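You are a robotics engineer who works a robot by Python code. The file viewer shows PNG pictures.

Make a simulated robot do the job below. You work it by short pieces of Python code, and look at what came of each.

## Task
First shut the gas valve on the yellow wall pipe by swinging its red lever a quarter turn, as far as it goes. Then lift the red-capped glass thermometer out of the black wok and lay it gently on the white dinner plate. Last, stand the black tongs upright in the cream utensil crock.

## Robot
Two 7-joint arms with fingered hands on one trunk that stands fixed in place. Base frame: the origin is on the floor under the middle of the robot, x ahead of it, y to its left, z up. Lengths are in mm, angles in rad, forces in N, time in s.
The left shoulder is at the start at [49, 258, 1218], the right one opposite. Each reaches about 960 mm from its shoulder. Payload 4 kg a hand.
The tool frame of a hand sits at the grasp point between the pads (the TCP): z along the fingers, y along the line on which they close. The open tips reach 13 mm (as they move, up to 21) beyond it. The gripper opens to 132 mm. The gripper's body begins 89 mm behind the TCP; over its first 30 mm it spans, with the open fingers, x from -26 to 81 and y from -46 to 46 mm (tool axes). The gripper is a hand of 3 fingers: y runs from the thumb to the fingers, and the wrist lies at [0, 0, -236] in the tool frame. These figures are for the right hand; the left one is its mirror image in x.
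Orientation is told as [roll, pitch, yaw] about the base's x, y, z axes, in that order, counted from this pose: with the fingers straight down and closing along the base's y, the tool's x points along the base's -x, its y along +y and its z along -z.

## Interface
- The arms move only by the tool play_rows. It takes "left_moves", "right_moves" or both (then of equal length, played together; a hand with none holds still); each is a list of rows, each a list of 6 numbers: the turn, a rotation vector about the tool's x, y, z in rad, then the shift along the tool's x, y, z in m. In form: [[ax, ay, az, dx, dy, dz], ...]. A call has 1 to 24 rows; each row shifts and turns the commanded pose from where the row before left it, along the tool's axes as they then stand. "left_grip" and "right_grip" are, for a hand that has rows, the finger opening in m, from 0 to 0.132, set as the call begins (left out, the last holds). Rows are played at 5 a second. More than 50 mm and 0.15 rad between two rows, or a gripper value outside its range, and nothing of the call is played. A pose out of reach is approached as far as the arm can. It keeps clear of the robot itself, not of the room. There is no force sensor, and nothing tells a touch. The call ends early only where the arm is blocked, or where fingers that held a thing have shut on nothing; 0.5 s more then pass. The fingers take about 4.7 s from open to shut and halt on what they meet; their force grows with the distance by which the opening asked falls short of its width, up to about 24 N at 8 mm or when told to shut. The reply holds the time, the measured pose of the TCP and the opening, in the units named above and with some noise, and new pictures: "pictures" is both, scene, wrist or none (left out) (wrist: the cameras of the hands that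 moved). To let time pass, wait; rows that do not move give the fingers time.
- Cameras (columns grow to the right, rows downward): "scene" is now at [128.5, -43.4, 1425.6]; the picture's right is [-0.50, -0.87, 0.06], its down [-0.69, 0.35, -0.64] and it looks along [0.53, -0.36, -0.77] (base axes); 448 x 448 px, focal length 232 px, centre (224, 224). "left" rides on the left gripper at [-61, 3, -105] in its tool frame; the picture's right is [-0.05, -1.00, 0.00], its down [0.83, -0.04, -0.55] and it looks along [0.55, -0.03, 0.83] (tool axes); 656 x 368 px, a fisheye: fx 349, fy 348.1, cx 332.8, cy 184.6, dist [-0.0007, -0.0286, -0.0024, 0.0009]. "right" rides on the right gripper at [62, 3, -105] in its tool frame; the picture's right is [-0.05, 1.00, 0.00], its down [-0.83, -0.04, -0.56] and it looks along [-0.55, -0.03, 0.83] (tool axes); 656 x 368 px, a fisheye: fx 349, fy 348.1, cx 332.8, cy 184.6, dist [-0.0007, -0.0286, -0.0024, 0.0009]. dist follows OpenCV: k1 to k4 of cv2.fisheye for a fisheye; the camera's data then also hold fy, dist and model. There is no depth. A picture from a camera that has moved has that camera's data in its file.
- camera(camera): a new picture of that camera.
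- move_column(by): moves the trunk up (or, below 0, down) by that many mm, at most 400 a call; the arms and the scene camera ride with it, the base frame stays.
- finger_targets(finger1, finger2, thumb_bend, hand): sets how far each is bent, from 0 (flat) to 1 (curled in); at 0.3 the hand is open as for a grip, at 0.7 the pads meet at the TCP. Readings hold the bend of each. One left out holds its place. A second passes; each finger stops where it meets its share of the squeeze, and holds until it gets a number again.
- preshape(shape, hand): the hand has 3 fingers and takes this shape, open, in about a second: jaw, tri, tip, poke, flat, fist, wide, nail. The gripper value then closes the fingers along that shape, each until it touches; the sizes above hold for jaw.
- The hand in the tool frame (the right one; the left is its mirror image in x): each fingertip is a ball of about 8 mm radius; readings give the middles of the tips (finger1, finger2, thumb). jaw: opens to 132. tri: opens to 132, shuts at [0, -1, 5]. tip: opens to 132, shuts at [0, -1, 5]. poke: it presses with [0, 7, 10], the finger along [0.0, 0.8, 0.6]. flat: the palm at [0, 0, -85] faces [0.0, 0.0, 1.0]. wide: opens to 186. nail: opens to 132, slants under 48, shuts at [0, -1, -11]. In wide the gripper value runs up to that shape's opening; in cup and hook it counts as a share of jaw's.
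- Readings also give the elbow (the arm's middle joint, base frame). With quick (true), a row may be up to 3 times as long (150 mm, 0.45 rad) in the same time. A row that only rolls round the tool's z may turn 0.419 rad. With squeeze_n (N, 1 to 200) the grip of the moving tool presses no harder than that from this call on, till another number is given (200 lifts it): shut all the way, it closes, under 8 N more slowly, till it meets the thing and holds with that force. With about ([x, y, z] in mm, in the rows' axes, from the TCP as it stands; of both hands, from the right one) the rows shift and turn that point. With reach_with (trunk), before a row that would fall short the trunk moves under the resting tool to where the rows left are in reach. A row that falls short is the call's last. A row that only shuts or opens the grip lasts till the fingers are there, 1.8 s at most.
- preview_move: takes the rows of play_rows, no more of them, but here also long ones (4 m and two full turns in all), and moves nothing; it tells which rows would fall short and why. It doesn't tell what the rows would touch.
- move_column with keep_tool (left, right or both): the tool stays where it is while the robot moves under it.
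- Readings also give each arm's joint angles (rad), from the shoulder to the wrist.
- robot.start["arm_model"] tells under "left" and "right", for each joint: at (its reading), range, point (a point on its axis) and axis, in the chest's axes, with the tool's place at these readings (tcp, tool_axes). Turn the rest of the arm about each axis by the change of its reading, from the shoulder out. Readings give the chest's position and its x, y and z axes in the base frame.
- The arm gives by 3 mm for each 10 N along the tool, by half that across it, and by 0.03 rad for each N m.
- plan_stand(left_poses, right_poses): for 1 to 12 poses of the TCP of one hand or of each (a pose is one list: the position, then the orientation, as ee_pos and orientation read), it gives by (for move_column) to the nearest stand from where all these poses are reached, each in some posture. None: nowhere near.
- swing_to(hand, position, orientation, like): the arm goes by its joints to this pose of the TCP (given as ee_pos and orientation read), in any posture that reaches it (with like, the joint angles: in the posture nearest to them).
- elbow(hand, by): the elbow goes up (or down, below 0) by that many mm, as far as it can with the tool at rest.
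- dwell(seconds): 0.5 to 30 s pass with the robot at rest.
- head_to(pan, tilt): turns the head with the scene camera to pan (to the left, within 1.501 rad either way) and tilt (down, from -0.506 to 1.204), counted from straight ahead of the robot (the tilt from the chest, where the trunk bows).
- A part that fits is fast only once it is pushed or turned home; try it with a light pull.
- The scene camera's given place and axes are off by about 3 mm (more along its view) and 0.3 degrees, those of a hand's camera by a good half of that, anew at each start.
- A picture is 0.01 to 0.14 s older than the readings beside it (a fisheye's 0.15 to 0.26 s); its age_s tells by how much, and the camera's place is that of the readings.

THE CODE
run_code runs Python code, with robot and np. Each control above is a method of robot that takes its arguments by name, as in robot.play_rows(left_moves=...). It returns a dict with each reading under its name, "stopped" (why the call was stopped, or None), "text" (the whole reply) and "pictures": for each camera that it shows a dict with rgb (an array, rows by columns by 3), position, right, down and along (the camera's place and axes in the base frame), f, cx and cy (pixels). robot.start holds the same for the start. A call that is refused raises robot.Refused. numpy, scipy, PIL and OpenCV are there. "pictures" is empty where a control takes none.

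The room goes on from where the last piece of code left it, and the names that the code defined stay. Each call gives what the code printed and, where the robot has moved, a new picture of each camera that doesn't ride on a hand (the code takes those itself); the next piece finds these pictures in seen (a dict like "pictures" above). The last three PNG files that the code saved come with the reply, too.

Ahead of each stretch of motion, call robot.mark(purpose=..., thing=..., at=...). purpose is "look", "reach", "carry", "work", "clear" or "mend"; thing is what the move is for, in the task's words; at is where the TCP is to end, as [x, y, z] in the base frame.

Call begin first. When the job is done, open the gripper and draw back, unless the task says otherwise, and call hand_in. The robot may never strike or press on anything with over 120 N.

Request:
begin()

```text
The code runs in /workdir/runs/start0.
clock: 0.0
left_ee_pos: [489.2, -16.6, 1211.5]
left_orientation: [0.002, 0.001, 0.0]
left_grip_width: 132.1
left_shape: jaw
left_bend: [0.3, 0.3, 0.3]
left_fingertips: [[-11.8, 73.8, 4.4], [12.0, 74.0, 5.0], [0.4, -74.7, 4.1]]
left_joint angles: [1.929, 0.246, -1.286, 1.323, -1.417, 1.953, -0.431]
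left_elbow: [373.8, 312.6, 1308.2]
right_ee_pos: [315.8, -470.4, 1211.3]
right_orientation: [0.002, 0.002, -0.001]
right_grip_width: 131.8
right_shape: jaw
right_bend: [0.3, 0.3, 0.3]
right_fingertips: [[11.4, 74.7, 4.9], [-11.2, 74.4, 4.9], [0.1, -74.7, 4.0]]
right_joint angles: [0.761, 2.285, -0.428, 1.972, -0.93, 1.639, 1.616]
right_elbow: [-54.5, -519.9, 1406.0]
trunk travel left (down, up): [-250.0, 212.0]
chest position: [14.4, -2.5, 1221.8]
chest axes: [[0.9929, 0.0, -0.1191], [0.0002, 1.0, 0.0017], [0.1191, -0.0018, 0.9929]]
head pan, tilt: [-0.522, 0.773]
at 0 s; pictures: scene
```

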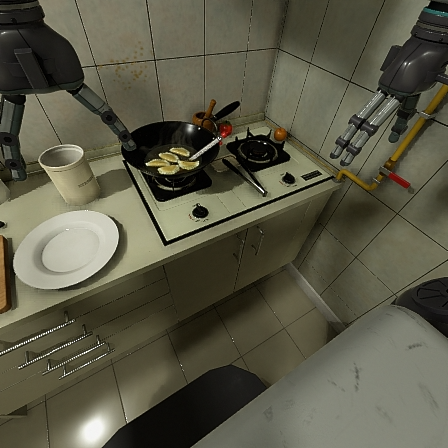

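```python
import cv2, json
from PIL import Image
s=robot.start
for k,v in s.items():
    if k not in('pictures','text'): print(k,v)
print({k:(v if k!='rgb' else v.shape) for k,v in s['pictures']['scene'].items()})
P={}
for c in ['scene','left','right']:
    r=robot.camera(camera=c)
    p=r['pictures'][c]; P[c+'0']=p
    print({k:(v if k!='rgb' else v.shape) for k,v in p.items()})
    im=Image.fromarray(p['rgb']); k=3 if c=='scene' else 2
    im.resize((im.width*k,im.height*k),Image.LANCZOS).save(c+'.png')
```

```text
stopped None
clock 0.0
left_ee_pos [489.2, -16.6, 1211.5]
left_orientation [0.002, 0.001, 0.0]
left_grip_width 132.1
left_shape jaw
left_bend [0.3, 0.3, 0.3]
left_fingertips [[-11.8, 73.8, 4.4], [12.0, 74.0, 5.0], [0.4, -74.7, 4.1]]
left_joint angles [1.929, 0.246, -1.286, 1.323, -1.417, 1.953, -0.431]
left_elbow [373.8, 312.6, 1308.2]
right_ee_pos [315.8, -470.4, 1211.3]
right_orientation [0.002, 0.002, -0.001]
right_grip_width 131.8
right_shape jaw
right_bend [0.3, 0.3, 0.3]
right_fingertips [[11.4, 74.7, 4.9], [-11.2, 74.4, 4.9], [0.1, -74.7, 4.0]]
right_joint angles [0.761, 2.285, -0.428, 1.972, -0.93, 1.639, 1.616]
right_elbow [-54.5, -519.9, 1406.0]
trunk travel left (down, up) [-250.0, 212.0]
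chest position [14.4, -2.5, 1221.8]
chest axes [[0.9929, 0.0, -0.1191], [0.0002, 1.0, 0.0017], [0.1191, -0.0018, 0.9929]]
head pan, tilt [-0.522, 0.773]
arm_model {'left': {'at': [1.92807, 0.24557, -1.28683, 1.32261, -1.41668, 1.95302, -0.4304], 'range': [[-1.15192, 2.96706], [-0.40143, 2.56563], [-2.56563, 2.56563], [0.03491, 2.51327], [-2.86234, 2.86234], [-2.00713, 2.00713], [-3.00197, 3.00197]], 'point': [[36.5, 186.8, 0.3], [36.5, 260.3, 0.1], [129.0, 285.1, 34.9], [348.6, 313.7, 127.0], [415.8, 227.9, 184.7], [442.8, -12.5, 283.7], [449.5, -12.7, 229.1]], 'axis': [[-0.0002, -1.0, 0.0017], [-0.3523, 0.0017, 0.9359], [-0.9079, -0.2434, -0.3413], [0.4019, -0.2733, -0.874], [-0.3388, 0.8423, -0.4192], [0.9023, 0.4171, 0.1089], [-0.1209, 0.0025, 0.9927]], 'slides': [False, False, False, False, False, False, False], 'tcp': [471.4, -13.1, 49.1], 'tool_axes': [[-0.9927, 0.0001, -0.1209], [0.0004, 1.0, -0.0025], [0.1209, -0.0025, -0.9927]]}, 'right': {'at': [0.76044, 2.28429, -0.42691, 1.97135, -0.92939, 1.63799, 1.61617], 'range': [[-1.15192, 2.96706], [-0.40143, 2.56563], [-2.56563, 2.56563], [0.03491, 2.51327], [-2.86234, 2.86234], [-2.00713, 2.00713], [-3.00197, 3.00197]], 'point': [[36.4, -182.5, 0.9], [36.4, -256.0, 1.0], [-9.7, -333.0, 49.4], [-89.8, -521.1, 174.8], [24.8, -540.9, 215.8], [270.4, -464.3, 262.6], [277.0, -464.4, 208.0]], 'axis': [[-0.0002, -1.0, 0.0017], [-0.7226, -0.0011, -0.6913], [-0.4526, -0.7552, 0.4742], [-0.1765, 0.5971, 0.7825], [0.9814, 0.0455, 0.1867], [-0.0448, 0.999, -0.0078], [0.1205, -0.0024, -0.9927]], 'slides': [False, False, False, False, False, False, False], 'tcp': [298.8, -464.9, 27.9], 'tool_axes': [[-0.9927, 0.0, -0.1205], [0.0003, 1.0, -0.0023], [0.1205, -0.0024, -0.9927]]}}
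{'position': array([ 128.5,  -43.4, 1425.6]), 'right': array([-0.4957, -0.8665,  0.0579]), 'down': array([-0.6861,  0.3499, -0.6378]), 'along': array([ 0.5324, -0.3559, -0.768 ]), 'f': 232.1, 'cx': 224.0, 'cy': 224.0, 'age_s': 0.026, 'rgb': (448, 448, 3)}
{'position': array([ 128.5,  -43.4, 1425.6]), 'right': array([-0.4957, -0.8665,  0.0579]), 'down': array([-0.6861,  0.3499, -0.6378]), 'along': array([ 0.5324, -0.3559, -0.768 ]), 'f': 232.1, 'cx': 224.0, 'cy': 224.0, 'age_s': 0.026, 'rgb': (448, 448, 3)}
{'position': array([ 551.8,  -14.1, 1319. ]), 'right': array([ 0.0517, -0.9987, -0.0018]), 'down': array([-0.8298, -0.044 ,  0.5564]), 'along': array([-0.5557, -0.0273, -0.8309]), 'f': 349.0, 'cx': 332.8, 'cy': 184.6, 'fy': 348.1, 'dist': array([-0.0007, -0.0286, -0.0024,  0.0009]), 'model': 'fisheye', 'age_s': 0.205, 'rgb': (368, 656, 3)}
{'position': array([ 255.6, -466.9, 1315.7]), 'right': array([5.260e-02, 9.986e-01, 6.000e-04]), 'down': array([ 0.8317, -0.0441,  0.5536]), 'along': array([ 0.5529, -0.0286, -0.8328]), 'f': 349.0, 'cx': 332.8, 'cy': 184.6, 'fy': 348.1, 'dist': array([-0.0007, -0.0286, -0.0024,  0.0009]), 'model': 'fisheye', 'age_s': 0.164, 'rgb': (368, 656, 3)}
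at 0 s; pictures: scene.png, left.png, right.png
```

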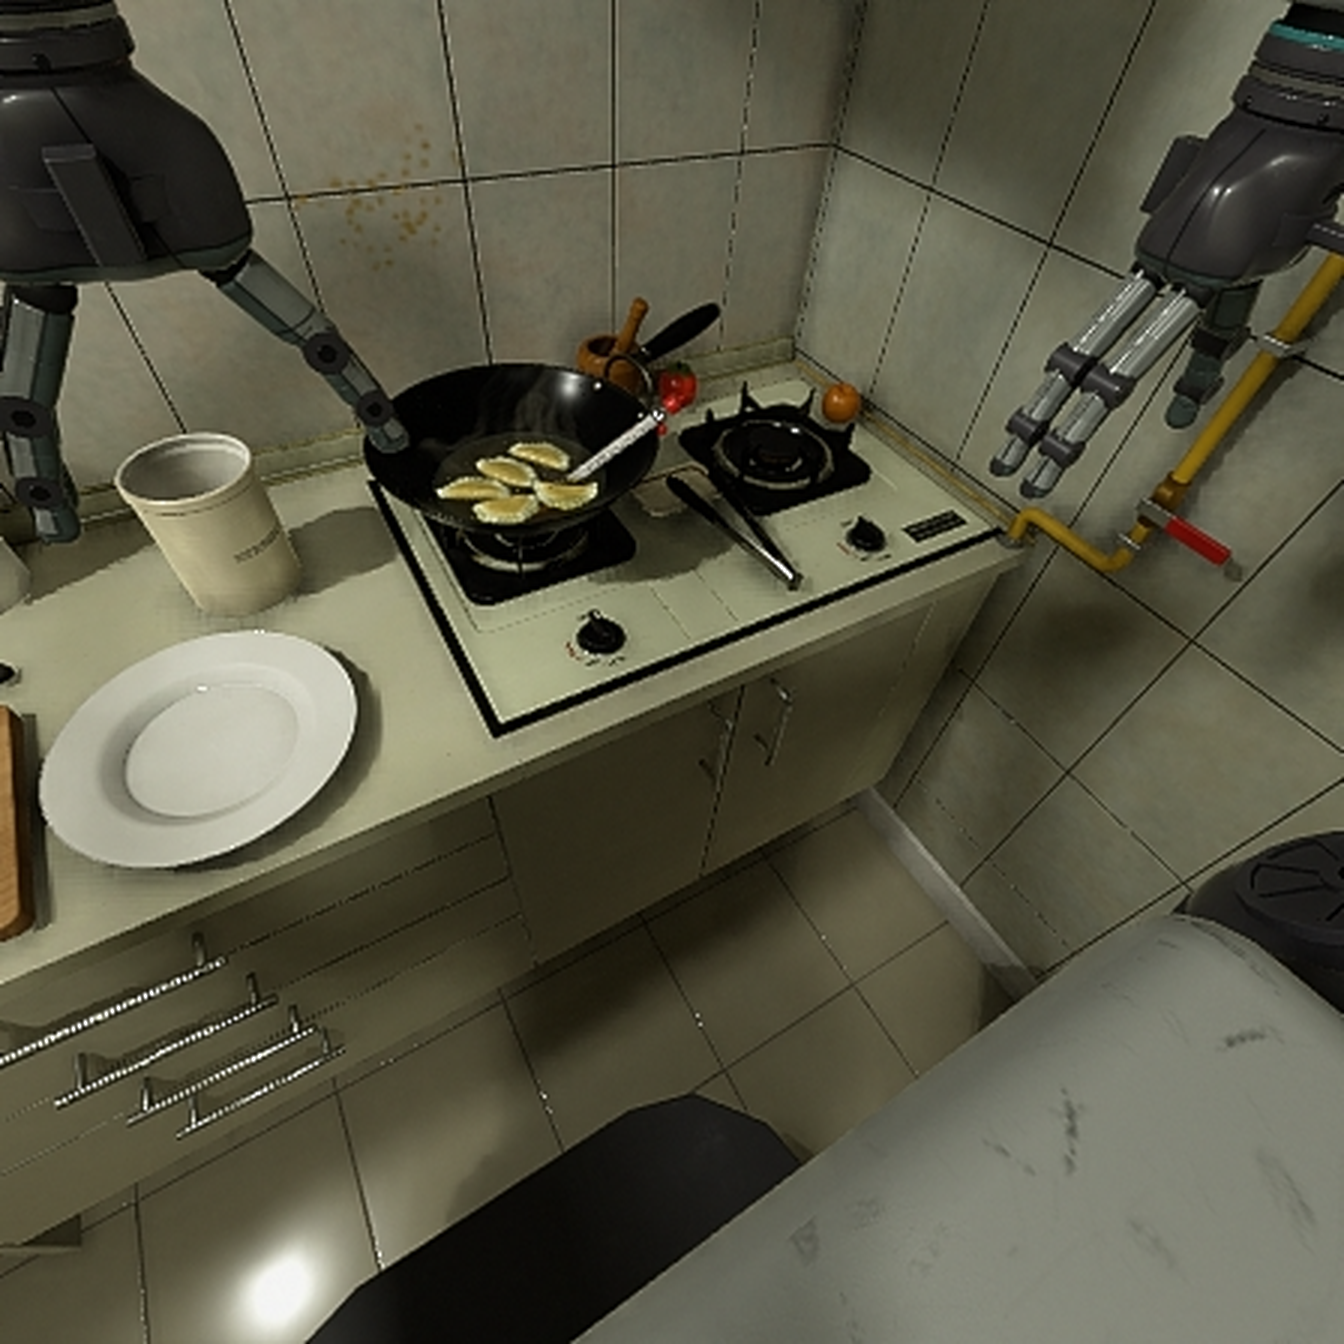

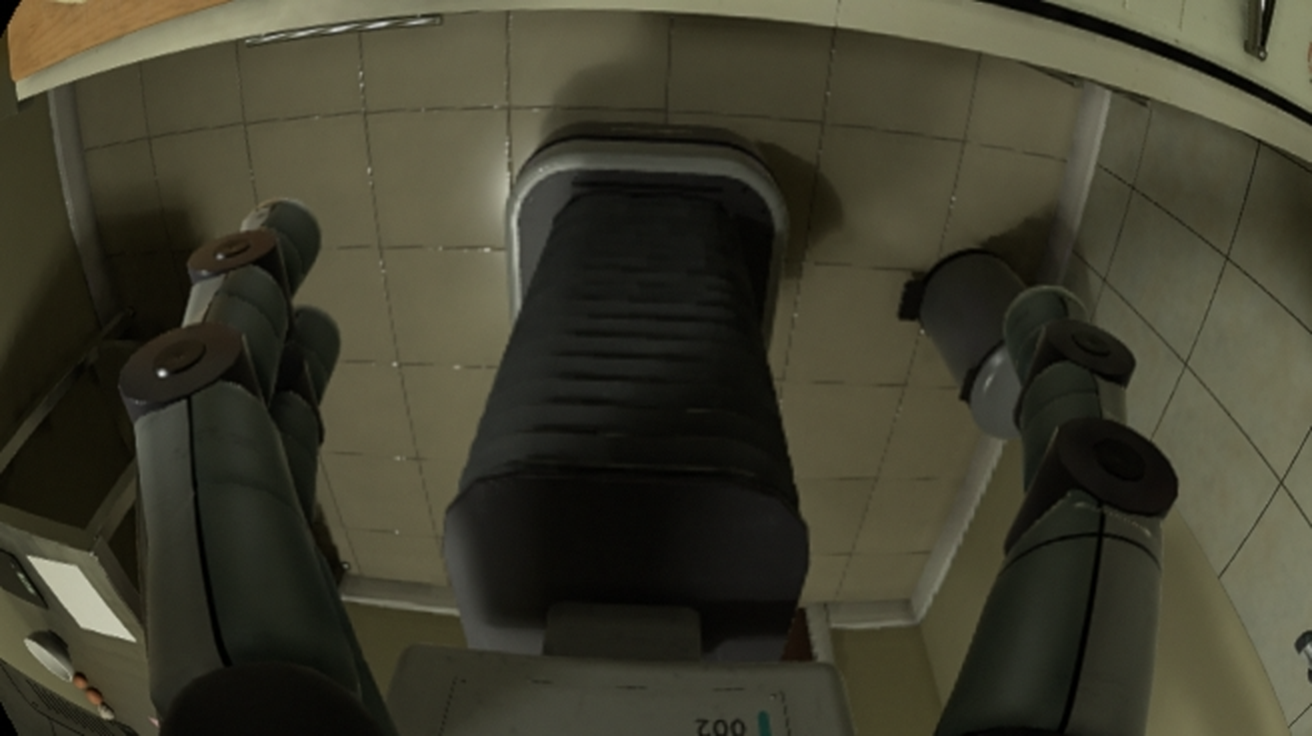

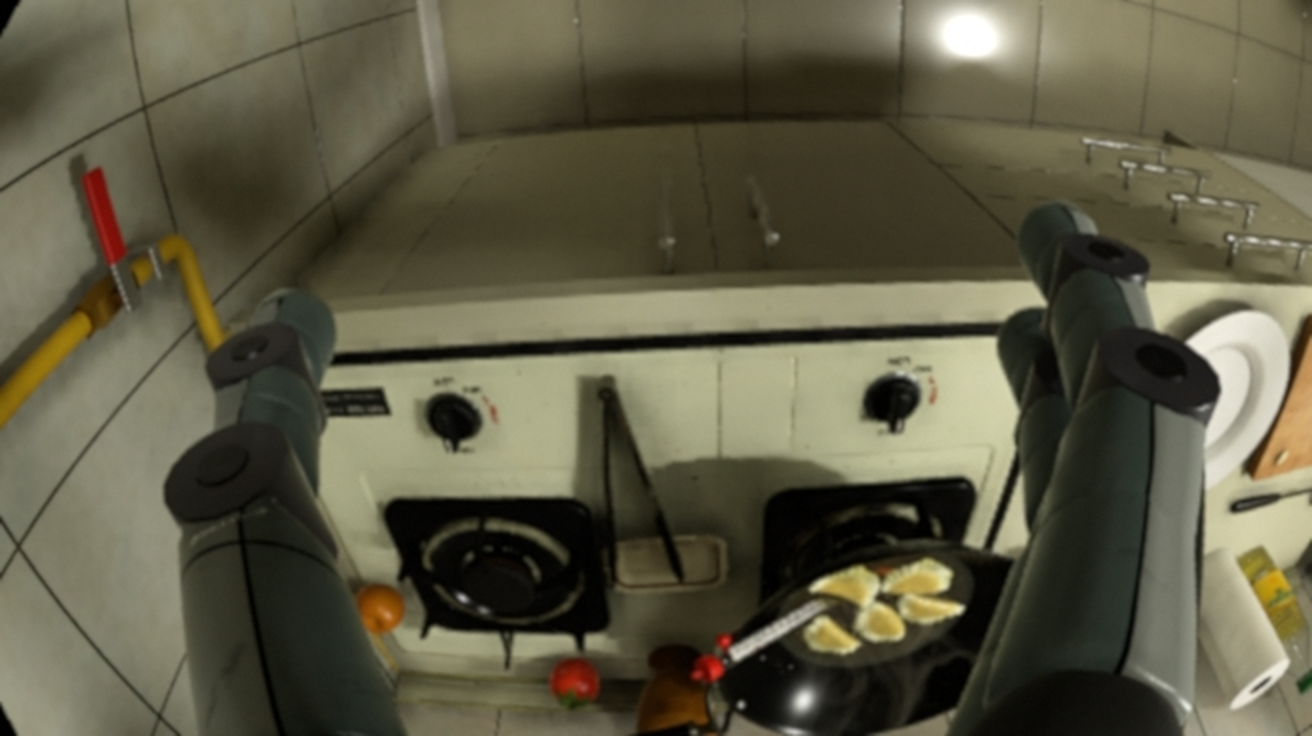

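```python
from scipy.spatial.transform import Rotation as Rot, Slerp
from PIL import ImageDraw
np.set_printoptions(precision=3,suppress=True,linewidth=160)
def snap(c,n=6):
    ps=[robot.camera(camera=c)['pictures'][c] for _ in range(n)]
    p=dict(ps[-1]); p['rgb']=np.mean([q['rgb'].astype(float) for q in ps],0).round().astype(np.uint8)
    for k in ['position','right','down','along']: p[k]=np.mean([q[k] for q in ps],0)
    return p
def camR(p): return np.array([p['right'],p['down'],p['along']]).T
def ray(p,u,v):
    if p.get('model')=='fisheye':
        x=(u-p['cx'])/p['f']; y=(v-p['cy'])/p['fy']; rd=np.hypot(x,y); th=rd; k=p['dist']
        for _ in range(30): th=rd/(1+k[0]*th**2+k[1]*th**4+k[2]*th**6+k[3]*th**8)
        d=np.array([np.sin(th)*x/max(rd,1e-9),np.sin(th)*y/max(rd,1e-9),np.cos(th)])
    else:
        d=np.array([(u-p['cx'])/p['f'],(v-p['cy'])/p['f'],1.])
    d=camR(p)@d; return np.array(p['position']),d/np.linalg.norm(d)
def proj(p,X):
    X=np.atleast_2d(np.array(X,float)); q=(X-p['position'])@camR(p)
    if p.get('model')=='fisheye':
        r=np.hypot(q[:,0],q[:,1]); th=np.arctan2(r,q[:,2]); k=p['dist']
        rd=th*(1+k[0]*th**2+k[1]*th**4+k[2]*th**6+k[3]*th**8)
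        o=np.c_[p['cx']+p['f']*rd*q[:,0]/r,p['cy']+p['fy']*rd*q[:,1]/r]
    else: o=np.c_[p['cx']+p['f']*q[:,0]/q[:,2],p['cy']+p['f']*q[:,1]/q[:,2]]
    return o[0] if len(o)==1 else o
def tri(*obs):
    A=np.zeros((3,3)); b=np.zeros(3)
    for p,u,v in obs:
        o,d=ray(p,u,v); M=np.eye(3)-np.outer(d,d); A+=M; b+=M@o
    X=np.linalg.solve(A,b)
    return X,[np.round(proj(p,X)-[u,v],1).tolist() for p,u,v in obs]
def onplane(p,u,v,val,ax=2):
    o,d=ray(p,u,v); return o+d*(val-o[ax])/d[ax]
def crop(p,box,name,k=None,gain=1.0,pts=(),gamma=1.0,step=10):
    x0,y0,x1,y1=box
    if k is None: k=max(1,int(1100/max(x1-x0,y1-y0)))
    a=np.clip(255*(p['rgb'][y0:y1,x0:x1]/255.)**gamma*gain,0,255).astype(np.uint8)
    im=Image.fromarray(a).resize((a.shape[1]*k,a.shape[0]*k),Image.BICUBIC); d=ImageDraw.Draw(im)
    for x in range((x0+step-1)//step*step,x1,step):
        X=(x-x0+.5)*k; d.line([X,0,X,8],fill=(0,255,255)); d.text((X+2,8),str(x),fill=(0,255,255))
        for y in range((y0+step-1)//step*step,y1,step):
            Y=(y-y0+.5)*k; d.ellipse([X-1,Y-1,X+1,Y+1],fill=(0,255,255))
    for y in range((y0+step-1)//step*step,y1,step):
        Y=(y-y0+.5)*k; d.line([0,Y,8,Y],fill=(0,255,255)); d.text((10,Y-5),str(y),fill=(0,255,255))
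    for X in pts:
        u,v=proj(p,X); U=(u-x0+.5)*k; V=(v-y0+.5)*k; d.ellipse([U-3,V-3,U+3,V+3],outline=(0,255,0))
    im.save(name); print(name,'k',k)
S0=snap('scene'); R0=snap('right'); L0=snap('left')
crop(S0,(360,140,430,210),'a.png',gamma=.7)
crop(R0,(15,65,125,185),'b.png',gamma=.7)
crop(S0,(170,100,280,210),'c.png',gamma=.7)
print(robot.camera(camera='scene')['text'])
```

```text
a.png k 15
b.png k 9
c.png k 10
taken
at 0 s; pictures: a.png, b.png, c.png
```

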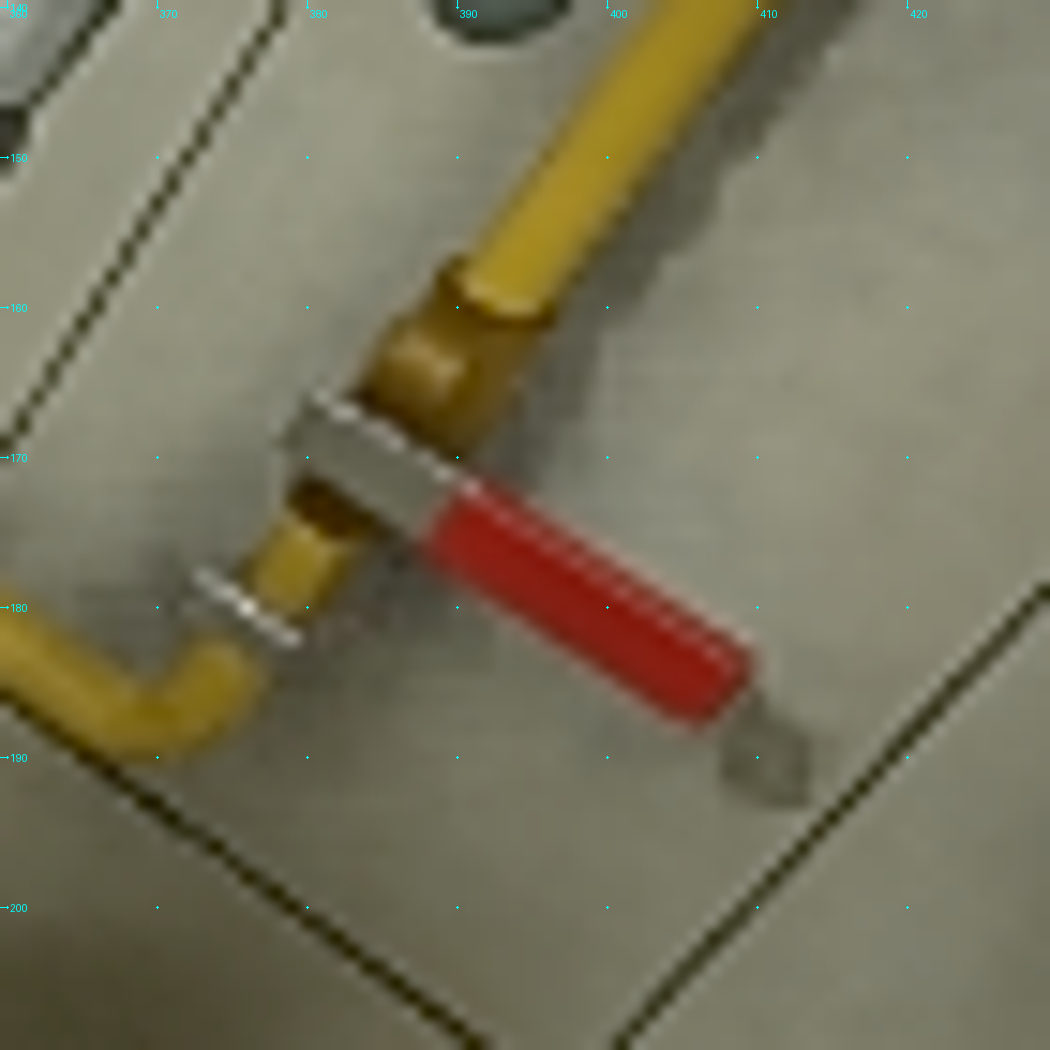

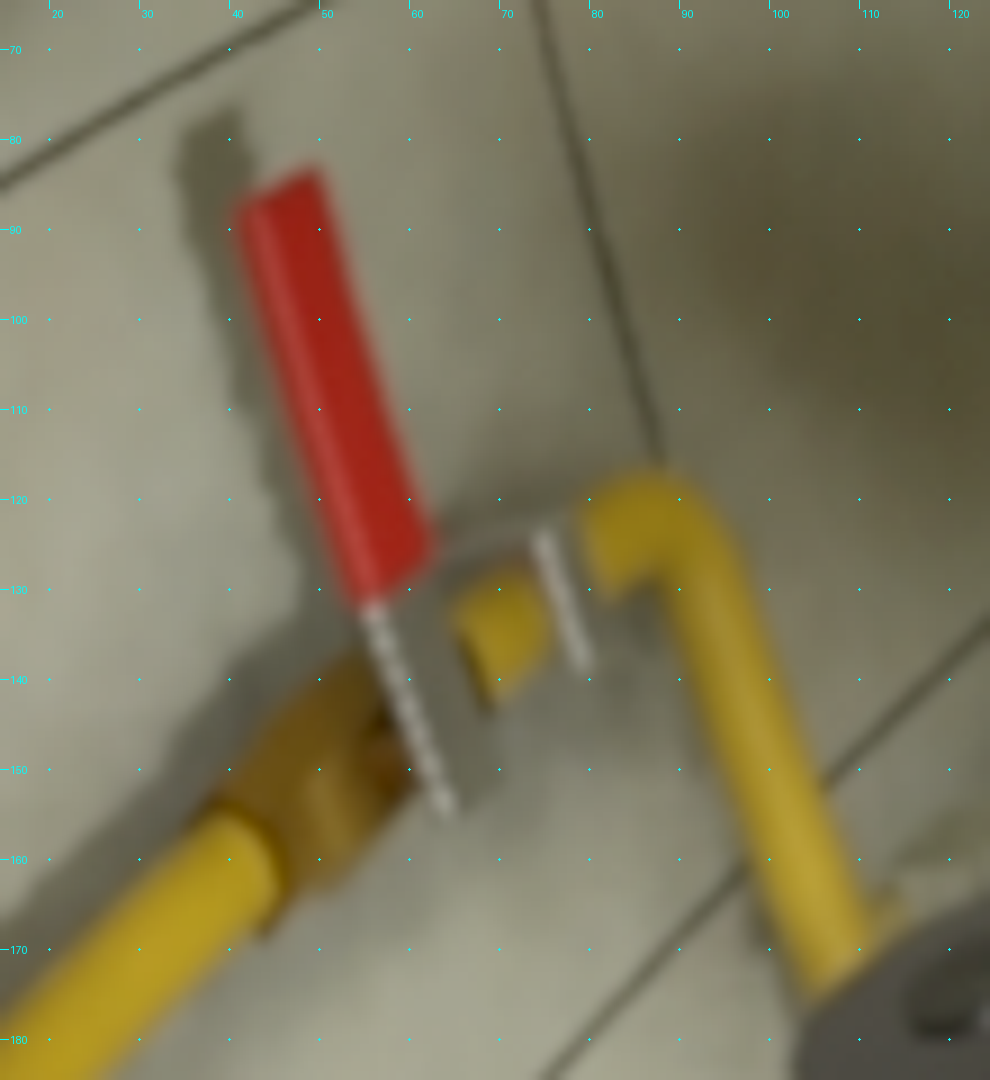

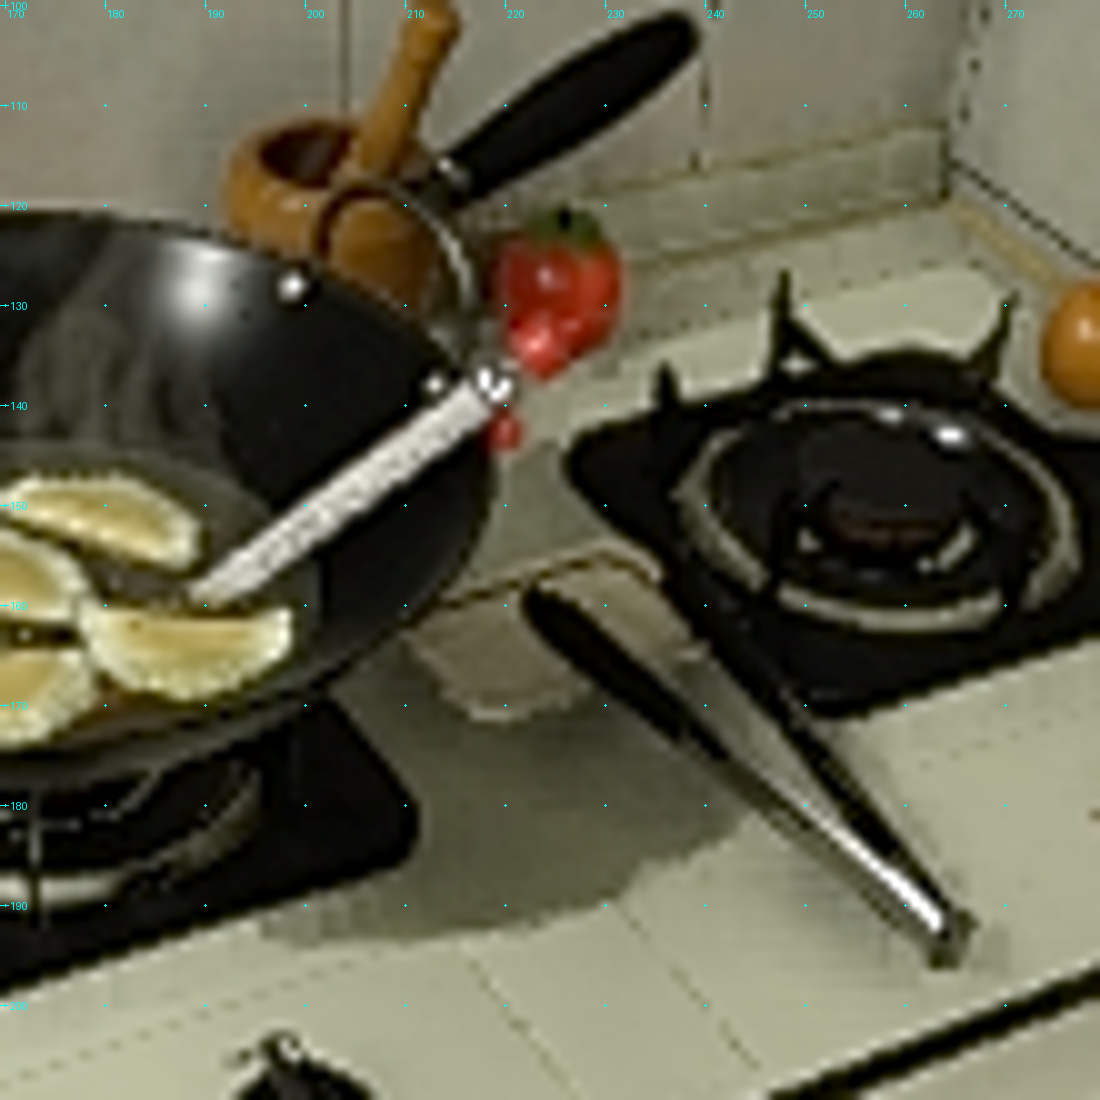

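```python
print('lever tip bottom',tri((S0,406,188.6),(R0,49.7,82.3)))
print('lever tip top back',tri((S0,410.2,183),(R0,40.3,87.3)))
print('red start top back',tri((S0,391.6,171),(R0,53.5,132.5)))
print('red start bottom',tri((S0,387.3,176),(R0,63.3,125.5)))
print('metal end top',tri((S0,380.5,165.8),(R0,64.5,155.3)))
print('clamp',tri((S0,372.5,177.5),(R0,79.7,139)),tri((S0,379.5,182.5),(R0,74.3,123.5)))
print('elbow',tri((S0,370,187),(R0,88,122)))
print('cap',tri((S0,223.5,134),(R0,354.5,334)))
print('bead',tri((S0,220,142.6),(R0,362,320)))
print('hinge',tri((S0,264.5,193),(R0,303,194)))
crop(R0,(330,265,450,368),'a.png',gamma=.7)
crop(R0,(270,175,390,305),'b.png',gamma=.6)
crop(S0,(0,130,160,300),'c.png',gamma=.9)
```

```text
lever tip bottom (array([ 306.968, -836.873,  971.004]), [[1.0, 0.2], [1.1, 1.3]])
lever tip top back (array([ 305.993, -830.004,  996.859]), [[1.4, 0.2], [1.6, 1.8]])
red start top back (array([ 372.621, -838.06 ,  991.667]), [[1.2, 0.5], [1.3, 2.2]])
red start bottom (array([ 371.969, -832.021,  973.939]), [[1.2, 0.5], [1.3, 2.2]])
metal end top (array([ 412.361, -842.558,  983.256]), [[1.0, 0.6], [1.1, 2.4]])
clamp (array([ 416.343, -857.391,  925.168]), [[1.2, 0.7], [1.3, 2.7]]) (array([ 388.764, -859.095,  923.843]), [[0.9, 0.5], [1.0, 1.8]])
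elbow (array([ 405.011, -861.72 ,  887.667]), [[1.4, 0.8], [1.5, 2.8]])
cap (array([ 801.974, -456.874,  982.727]), [[0.2, 1.0], [-0.0, 1.9]])
bead (array([ 798.733, -441.965,  954.155]), [[0.2, 0.9], [0.0, 1.7]])
hinge (array([ 602.52 , -535.773,  825.859]), [[0.5, 1.0], [0.4, 2.4]])
a.png k 9
b.png k 8
c.png k 6
at 0 s; pictures: a.png, b.png, c.png
```

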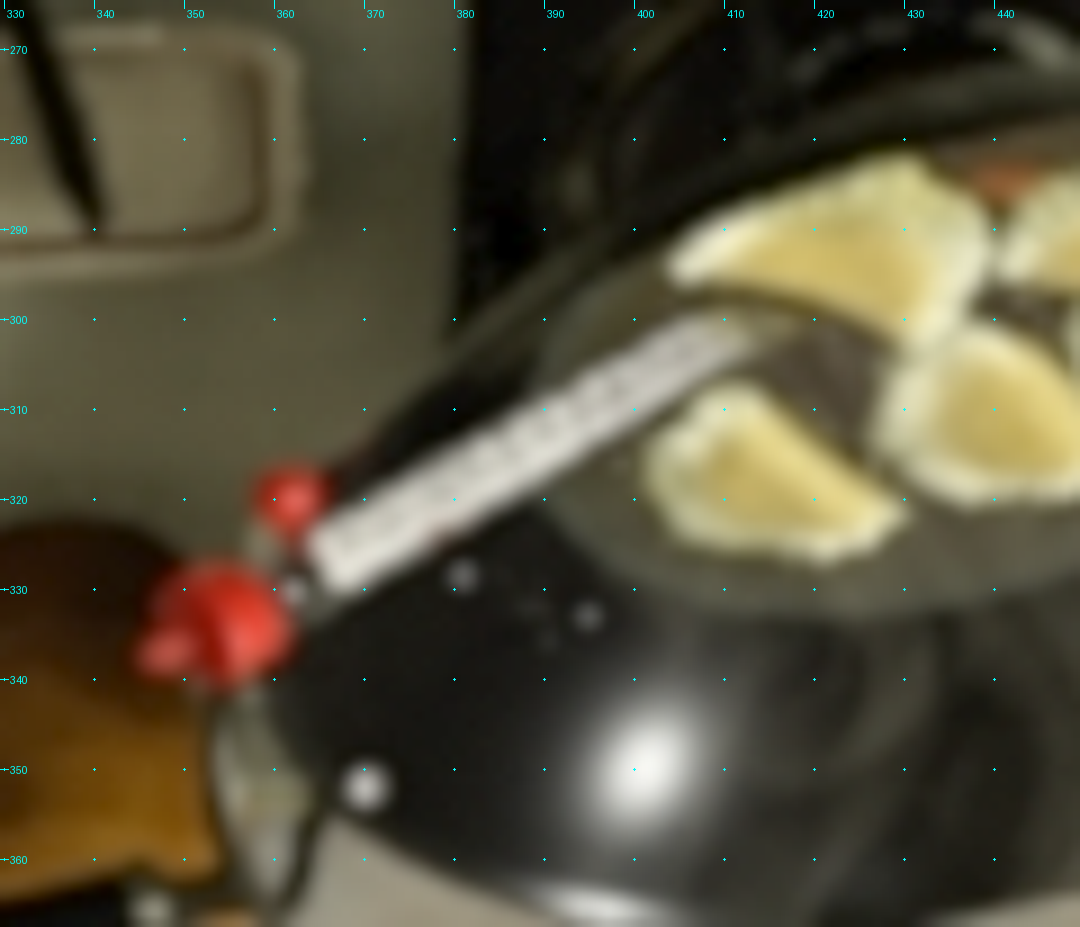

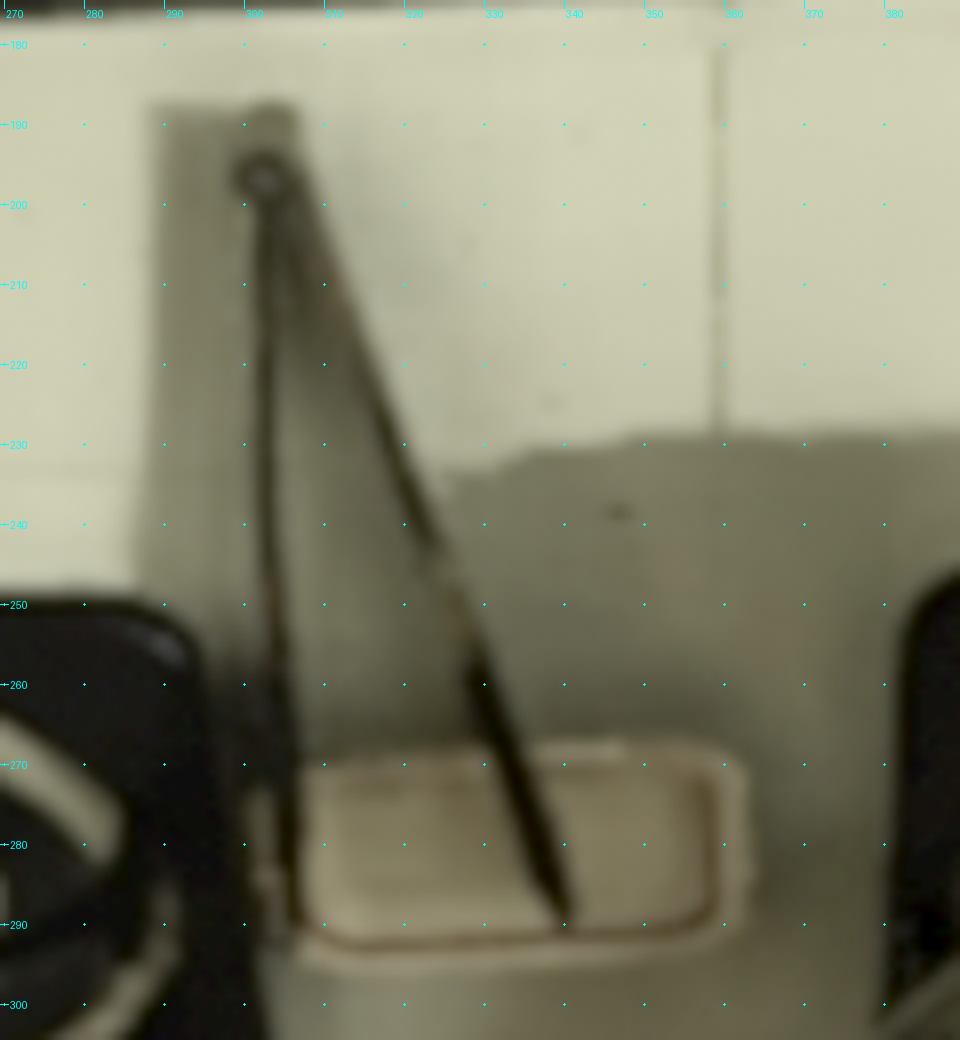

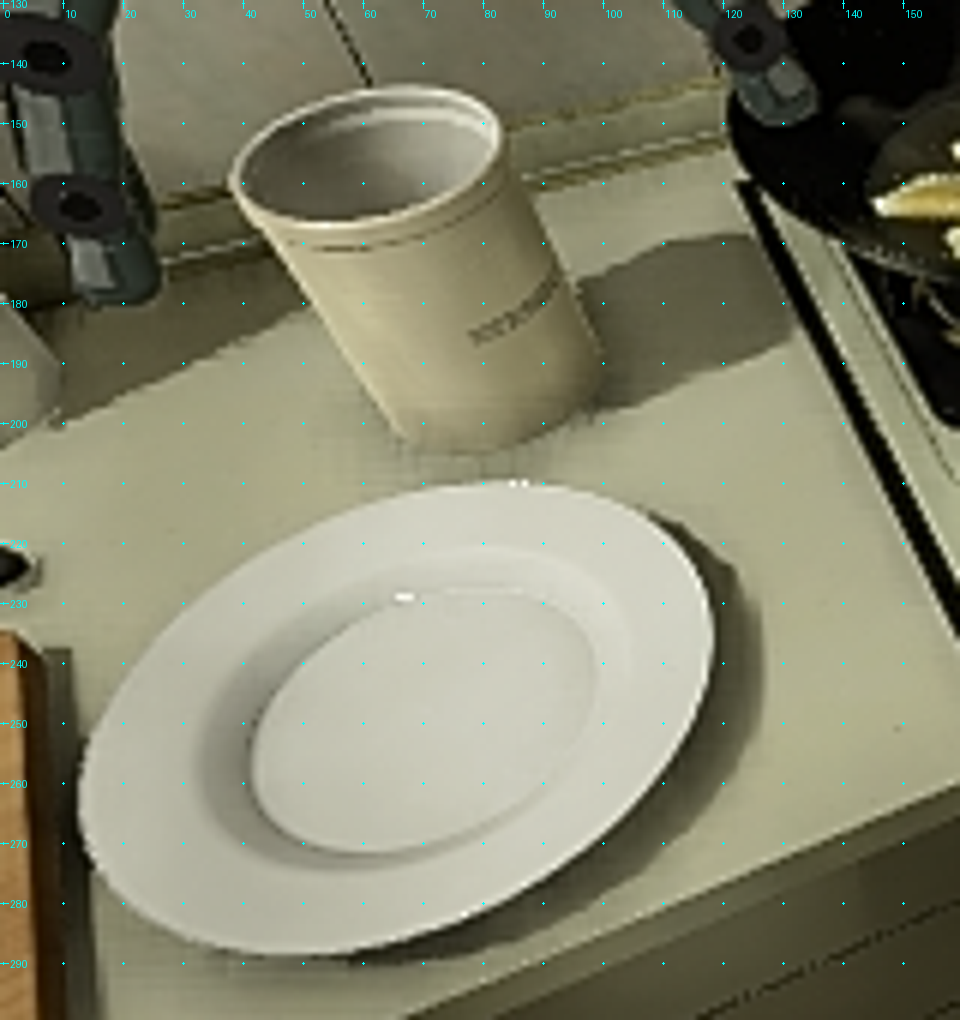

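```python
crop(S0,(280,90,448,290),'a.png',gamma=.6)
crop(R0,(0,0,230,300),'b.png',gamma=.6,k=4,step=20)
crop(L0,(480,0,656,130),'c.png',gamma=.6)
for pose in [[800,-455,980,0,0,0],[620,50,850,0,0,0],[650,-530,835,0,0,0],[850,10,1150,0,-1.3,0]]:
    try: print(pose,robot.plan_stand(right_poses=[pose])['text'])
    except Exception as e: print(e)
```

```text
a.png k 5
b.png k 4
c.png k 6
[800, -455, 980, 0, 0, 0] by: None
[620, 50, 850, 0, 0, 0] by: 0.0
[650, -530, 835, 0, 0, 0] by: -200.0
[850, 10, 1150, 0, -1.3, 0] by: -200.0
at 0 s; pictures: scene, a.png, b.png, c.png
```

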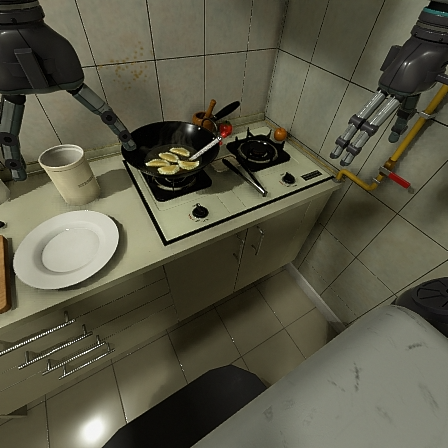

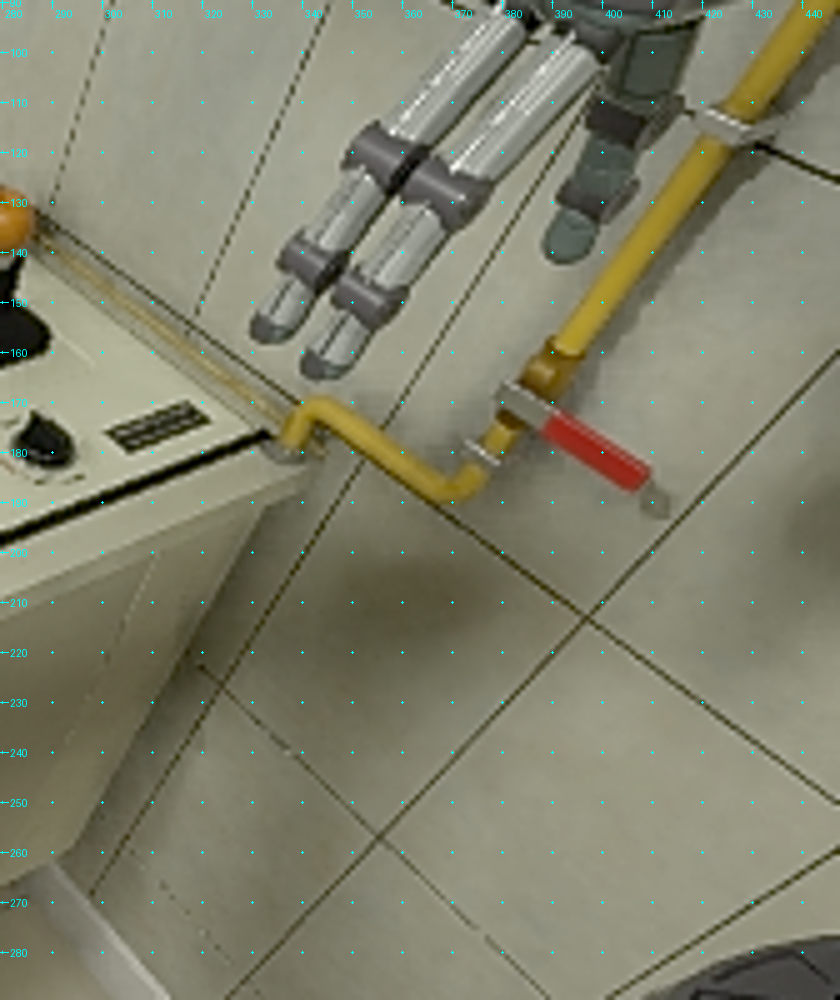

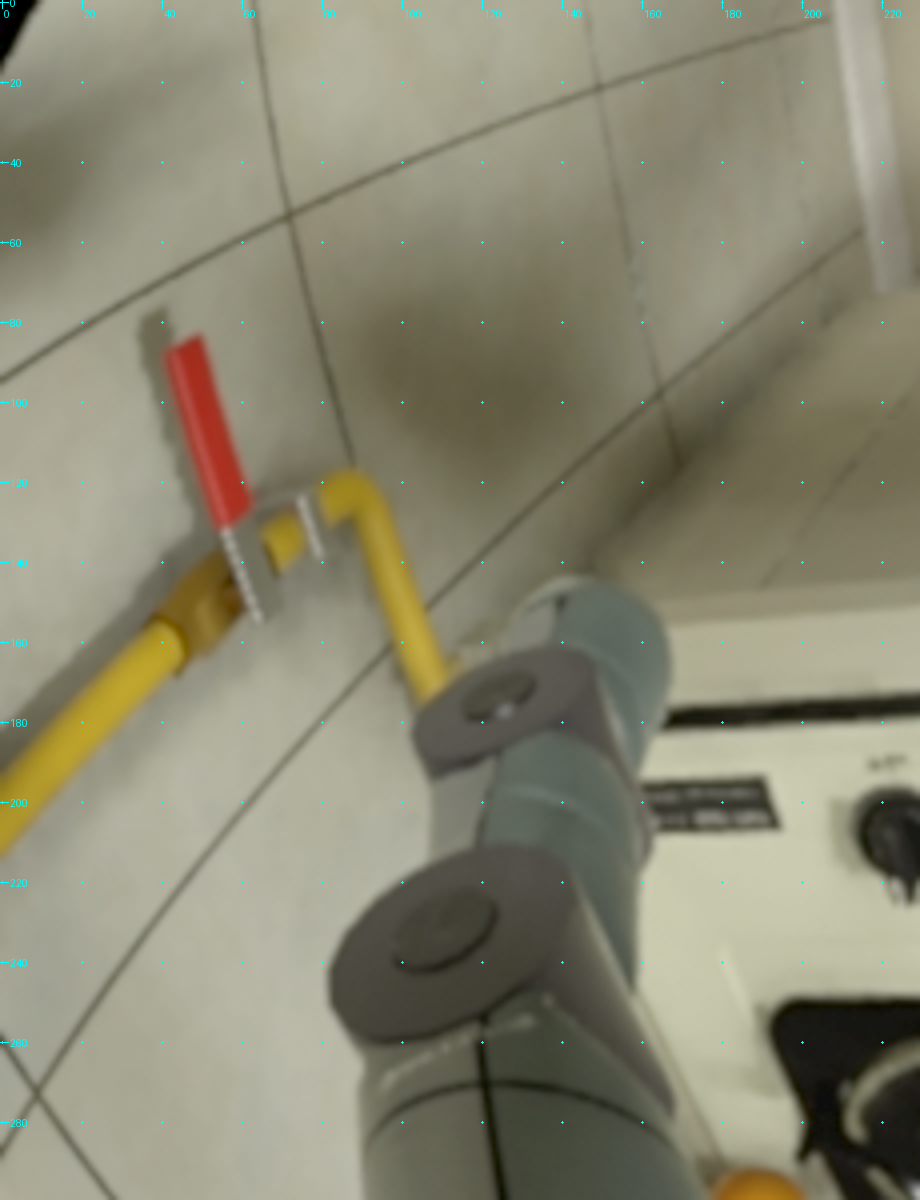

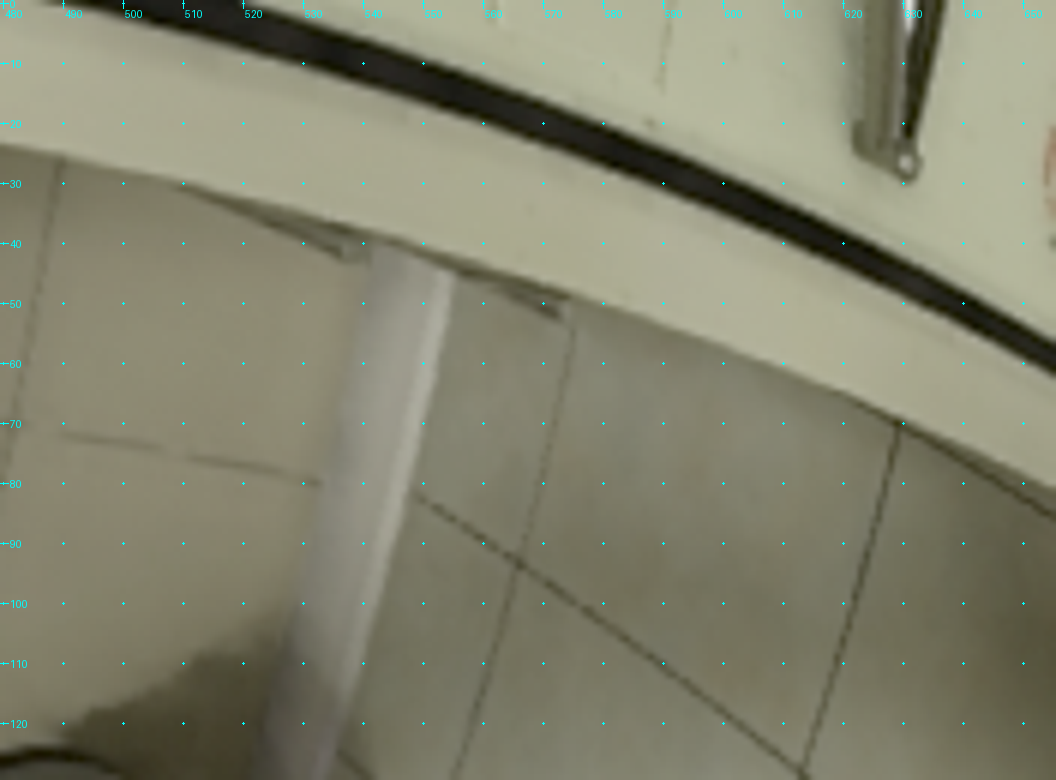

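```python
print(tri((S0,396.5,213.3),(R0,72,53)))
print(tri((S0,355.5,257),(R0,149,21.5),(L0,613.5,128.5)))
print(tri((S0,324,226.5),(R0,164.7,97.5),(L0,629.3,70)))
print(tri((S0,354.3,178.3),(R0,100.5,158)))
for u,v in [(850,986),(724,1070)]: print(onplane(S0,u/3-.5,v/3-.5,0))
for u,v in [(509,108),(667,109),(824,123),(966,141),(365,115),(379,246),(398,363),(246,127),(784,381)]: print(onplane(L0,u/2-.5,v/2-.5,0))
for u,v in [(578,20),(744,33),(902,38),(1040,28),(1155,8),(1240,40)]: print(onplane(R0,u/2-.5,v/2-.5,0))
for u,v in [(1052,245),(933,193),(835,146)]: print(onplane(S0,u/3-.5,v/3-.5,-890,1))
for u,v in [(743,153),(615,166),(465,181),(289,198)]: print(onplane(S0,u/3-.5,v/3-.5,1130,0))
print(tri((S0,265.5,192.3),(R0,302.5,196.7),(L0,630.3,26.7)))
```

```text
(array([ 288.885, -895.815,  844.033]), [[1.3, 0.3], [1.3, 1.5]])
(array([ 289.892, -899.215,  544.091]), [[1.2, 0.1], [0.6, 1.9], [-0.9, 0.1]])
(array([ 490.416, -899.089,  542.831]), [[0.9, 0.5], [0.6, 2.1], [-0.4, 0.1]])
(array([ 485.145, -889.167,  859.16 ]), [[0.9, 0.7], [0.9, 2.3]])
[ 264.024 -617.315    0.   ]
[ 262.279 -321.056    0.   ]
[259.904 275.96    0.   ]
[264.659 -27.363   0.   ]
[ 261.097 -331.224    0.   ]
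[ 263.21  -636.047    0.   ]
[255.708 579.982   0.   ]
[-38.856 582.038   0.   ]
[-343.51   582.133    0.   ]
[252.591 879.377   0.   ]
[-346.12  -330.966    0.   ]
[ 352.313 -633.076    0.   ]
[ 394.221 -331.487    0.   ]
[397.008 -27.57    0.   ]
[346.843 275.909   0.   ]
[248.629 585.541   0.   ]
[261.688 892.057   0.   ]
[ 685.05  -890.    1146.152]
[ 883.874 -890.    1143.834]
[1093.804 -890.    1146.073]
[1130.    -751.377 1138.515]
[1130.    -545.148 1138.419]
[1130.    -338.772 1138.565]
[1130.    -134.824 1139.274]
(array([ 596.39 , -534.7  ,  840.084]), [[1.0, -0.0], [0.6, 1.6], [-1.3, -0.5]])
at 0 s; pictures: none, as the robot has not moved
```

```python
from scipy.optimize import least_squares
from scipy.ndimage import map_coordinates, gaussian_filter
def corr(p,c):
    # c: rotvec(3) in camera axes, shift(3) in camera axes
    q=dict(p); R=camR(p); U,_,Vt=np.linalg.svd(R); R=U@Vt
    q['position']=np.array(p['position'])+R@np.array(c[3:6]); R=R@Rot.from_rotvec(c[:3]).as_matrix()
    q['right'],q['down'],q['along']=R.T; return q
def ridge(p):
    g=np.log(p['rgb'].astype(float).mean(2)+10); return gaussian_filter(g,0.6)
def gridlines(w):
    fx,fy,fa,wy,wx,wa,wz,wh,bx,by,yaw=w; L=[]
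    for i in range(-2,1): L.append(([fx+i*fa,-850,0],[fx+i*fa,1100,0]))
    for j in range(-2,4): L.append(([-500,fy+j*fa,0],[520,fy+j*fa,0]))
    for i in range(-2,4): L.append(([wx+i*wa,wy,120 if i<2 else 900],[wx+i*wa,wy,1500]))
    for j in range(-2,2): L.append(([-300,wy,wz+j*wh],[500 if j<1 else 1070,wy,wz+j*wh]))
    for i in range(-2,3): L.append(([bx,by+i*wa,900],[bx,by+i*wa,1500]))
    L.append(([bx,-880,wz+wh],[bx,200,wz+wh]))
    return np.array(L,float)@Rot.from_euler('z',yaw).as_matrix().T
def detect(p,w,rng=4):
    g=ridge(p); H,W=g.shape; out=[]
    for li,(A,B) in enumerate(gridlines(w)):
        n=int(np.linalg.norm(B-A)/25)
        for t in np.linspace(0,1,n):
            X=A+t*(B-A)
            if (X-p['position'])@p['along']<0.35*np.linalg.norm(X-p['position']): continue
            a=proj(p,X); b=proj(p,X+(B-A)*1e-3); T=(b-a)/np.linalg.norm(b-a); N=np.array([-T[1],T[0]])
            if not(9<a[0]<W-9 and 9<a[1]<H-9): continue
            ss=np.arange(-rng-3,rng+3.01,.1)
            pr=np.mean([map_coordinates(g,[a[1]+ss*N[1]+k*T[1],a[0]+ss*N[0]+k*T[0]],order=1) for k in range(-3,4)],0)
            pr=gaussian_filter(pr,4)
            i=30+np.argmin(pr[30:-30]); l,r=pr[i-28]-pr[i],pr[i+28]-pr[i]
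            if min(l,r)>0.04 and abs(l-r)<0.35*max(l,r) and pr[i+28]>np.log(60): out.append((li,*(a+ss[i]*N)))
    return out
def linres(p,w,D):
    L=gridlines(w); r=[]
    for li,u,v in D:
        o,d=ray(p,u,v); A,B=L[li]; n=np.cross(A-o,B-o); r.append(p['f']*d@n/np.linalg.norm(n))
    return np.array(r)
w0=np.array([263,-28,303,-897,289,200,843,300,1100,-330,0.])
cams=[S0,R0,L0]
x=np.r_[w0,np.zeros(18)]
sig=np.r_[[.005]*3,3,3,5,[.004]*3,2,2,3,[.004]*3,2,2,3]
for it in range(2):
    D=[detect(corr(p,x[11+6*i:17+6*i]),x[:11],4 if it==0 else 1.5) for i,p in enumerate(cams)]
    print([len(d) for d in D])
    def res(x):
        return np.concatenate([linres(corr(p,x[11+6*i:17+6*i]),x[:11],D[i])/.3 for i,p in enumerate(cams)]+[x[11:]/sig])
    sol=least_squares(res,x,loss='soft_l1',x_scale=np.r_[[1]*10,.001,sig]); x=sol.x
    print(x[:11]); print(x[11:].reshape(3,6)*[1000,1000,1000,1,1,1]); print(np.median(abs(sol.fun))*.3)
W=x[:11]; CS,CR,CL=x[11:].reshape(3,6)
S0c,R0c,L0c=corr(S0,CS),corr(R0,CR),corr(L0,CL)
for n,a,b in [('lever tip bottom',(406,188.6),(49.7,82.3)),('tip top back',(410.2,183),(40.3,87.3)),('red start top back',(391.6,171),(53.5,132.5)),('red start bottom',(387.3,176),(63.3,125.5)),('metal end top',(380.5,165.8),(64.5,155.3)),('clamp',(372.5,177.5),(79.7,139)),('clamp',(379.5,182.5),(74.3,123.5)),('elbow',(370,187),(88,122)),('cap',(223.5,134),(354.5,334)),('bead',(220,142.6),(362,320))]:
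    print(n,tri((S0c,*a),(R0c,*b)))
print(tri((S0c,265.5,192.3),(R0c,302.5,196.7),(L0c,630.3,26.7)))
```

```text
[283, 128, 290]
[ 257.169  -25.682  302.65  -898.9    287.468  199.334  844.529  299.493 1099.391 -338.357    0.002]
[[-1.185  6.049  0.649  0.259 -1.049  3.681]
 [-2.674 -1.127  0.149  2.464  2.091  0.182]
 [ 0.55  -0.657 -2.187  1.103  3.419  2.24 ]]
0.06932613920663536
[287, 122, 289]
[ 257.484  -25.743  302.618 -899.207  287.773  199.53   844.281  299.621 1100.393 -338.328    0.001]
[[-1.033  5.722  0.558  0.678 -0.951  3.705]
 [-2.567 -1.371  0.396  2.439  2.301  0.285]
 [ 0.561 -0.561 -1.855  0.892  3.139  2.163]]
0.07697203136340004
lever tip bottom (array([ 307.163, -838.511,  971.02 ]), [[-0.2, -0.0], [-0.2, -0.3]])
tip top back (array([ 306.42 , -832.795,  996.054]), [[0.2, 0.0], [0.2, 0.3]])
red start top back (array([ 371.99 , -836.666,  993.931]), [[0.1, 0.1], [0.1, 0.2]])
red start bottom (array([ 371.236, -830.297,  976.547]), [[0.1, 0.1], [0.1, 0.3]])
metal end top (array([ 410.331, -838.014,  987.857]), [[0.1, 0.1], [0.1, 0.3]])
clamp (array([ 414.481, -853.503,  929.854]), [[0.3, 0.2], [0.3, 0.7]])
clamp (array([ 387.511, -856.258,  927.65 ]), [[-0.1, -0.0], [-0.1, -0.1]])
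elbow (array([ 403.561, -858.773,  891.905]), [[0.5, 0.3], [0.5, 1.0]])
cap (array([ 790.335, -455.597,  990.702]), [[0.0, 0.2], [-0.0, 0.3]])
bead (array([ 787.423, -441.089,  962.558]), [[0.0, 0.0], [-0.0, 0.1]])
(array([ 593.48 , -533.433,  844.112]), [[-0.0, -0.4], [0.0, -0.7], [-0.2, -0.1]])
at 0 s; pictures: none, as the robot has not moved
```

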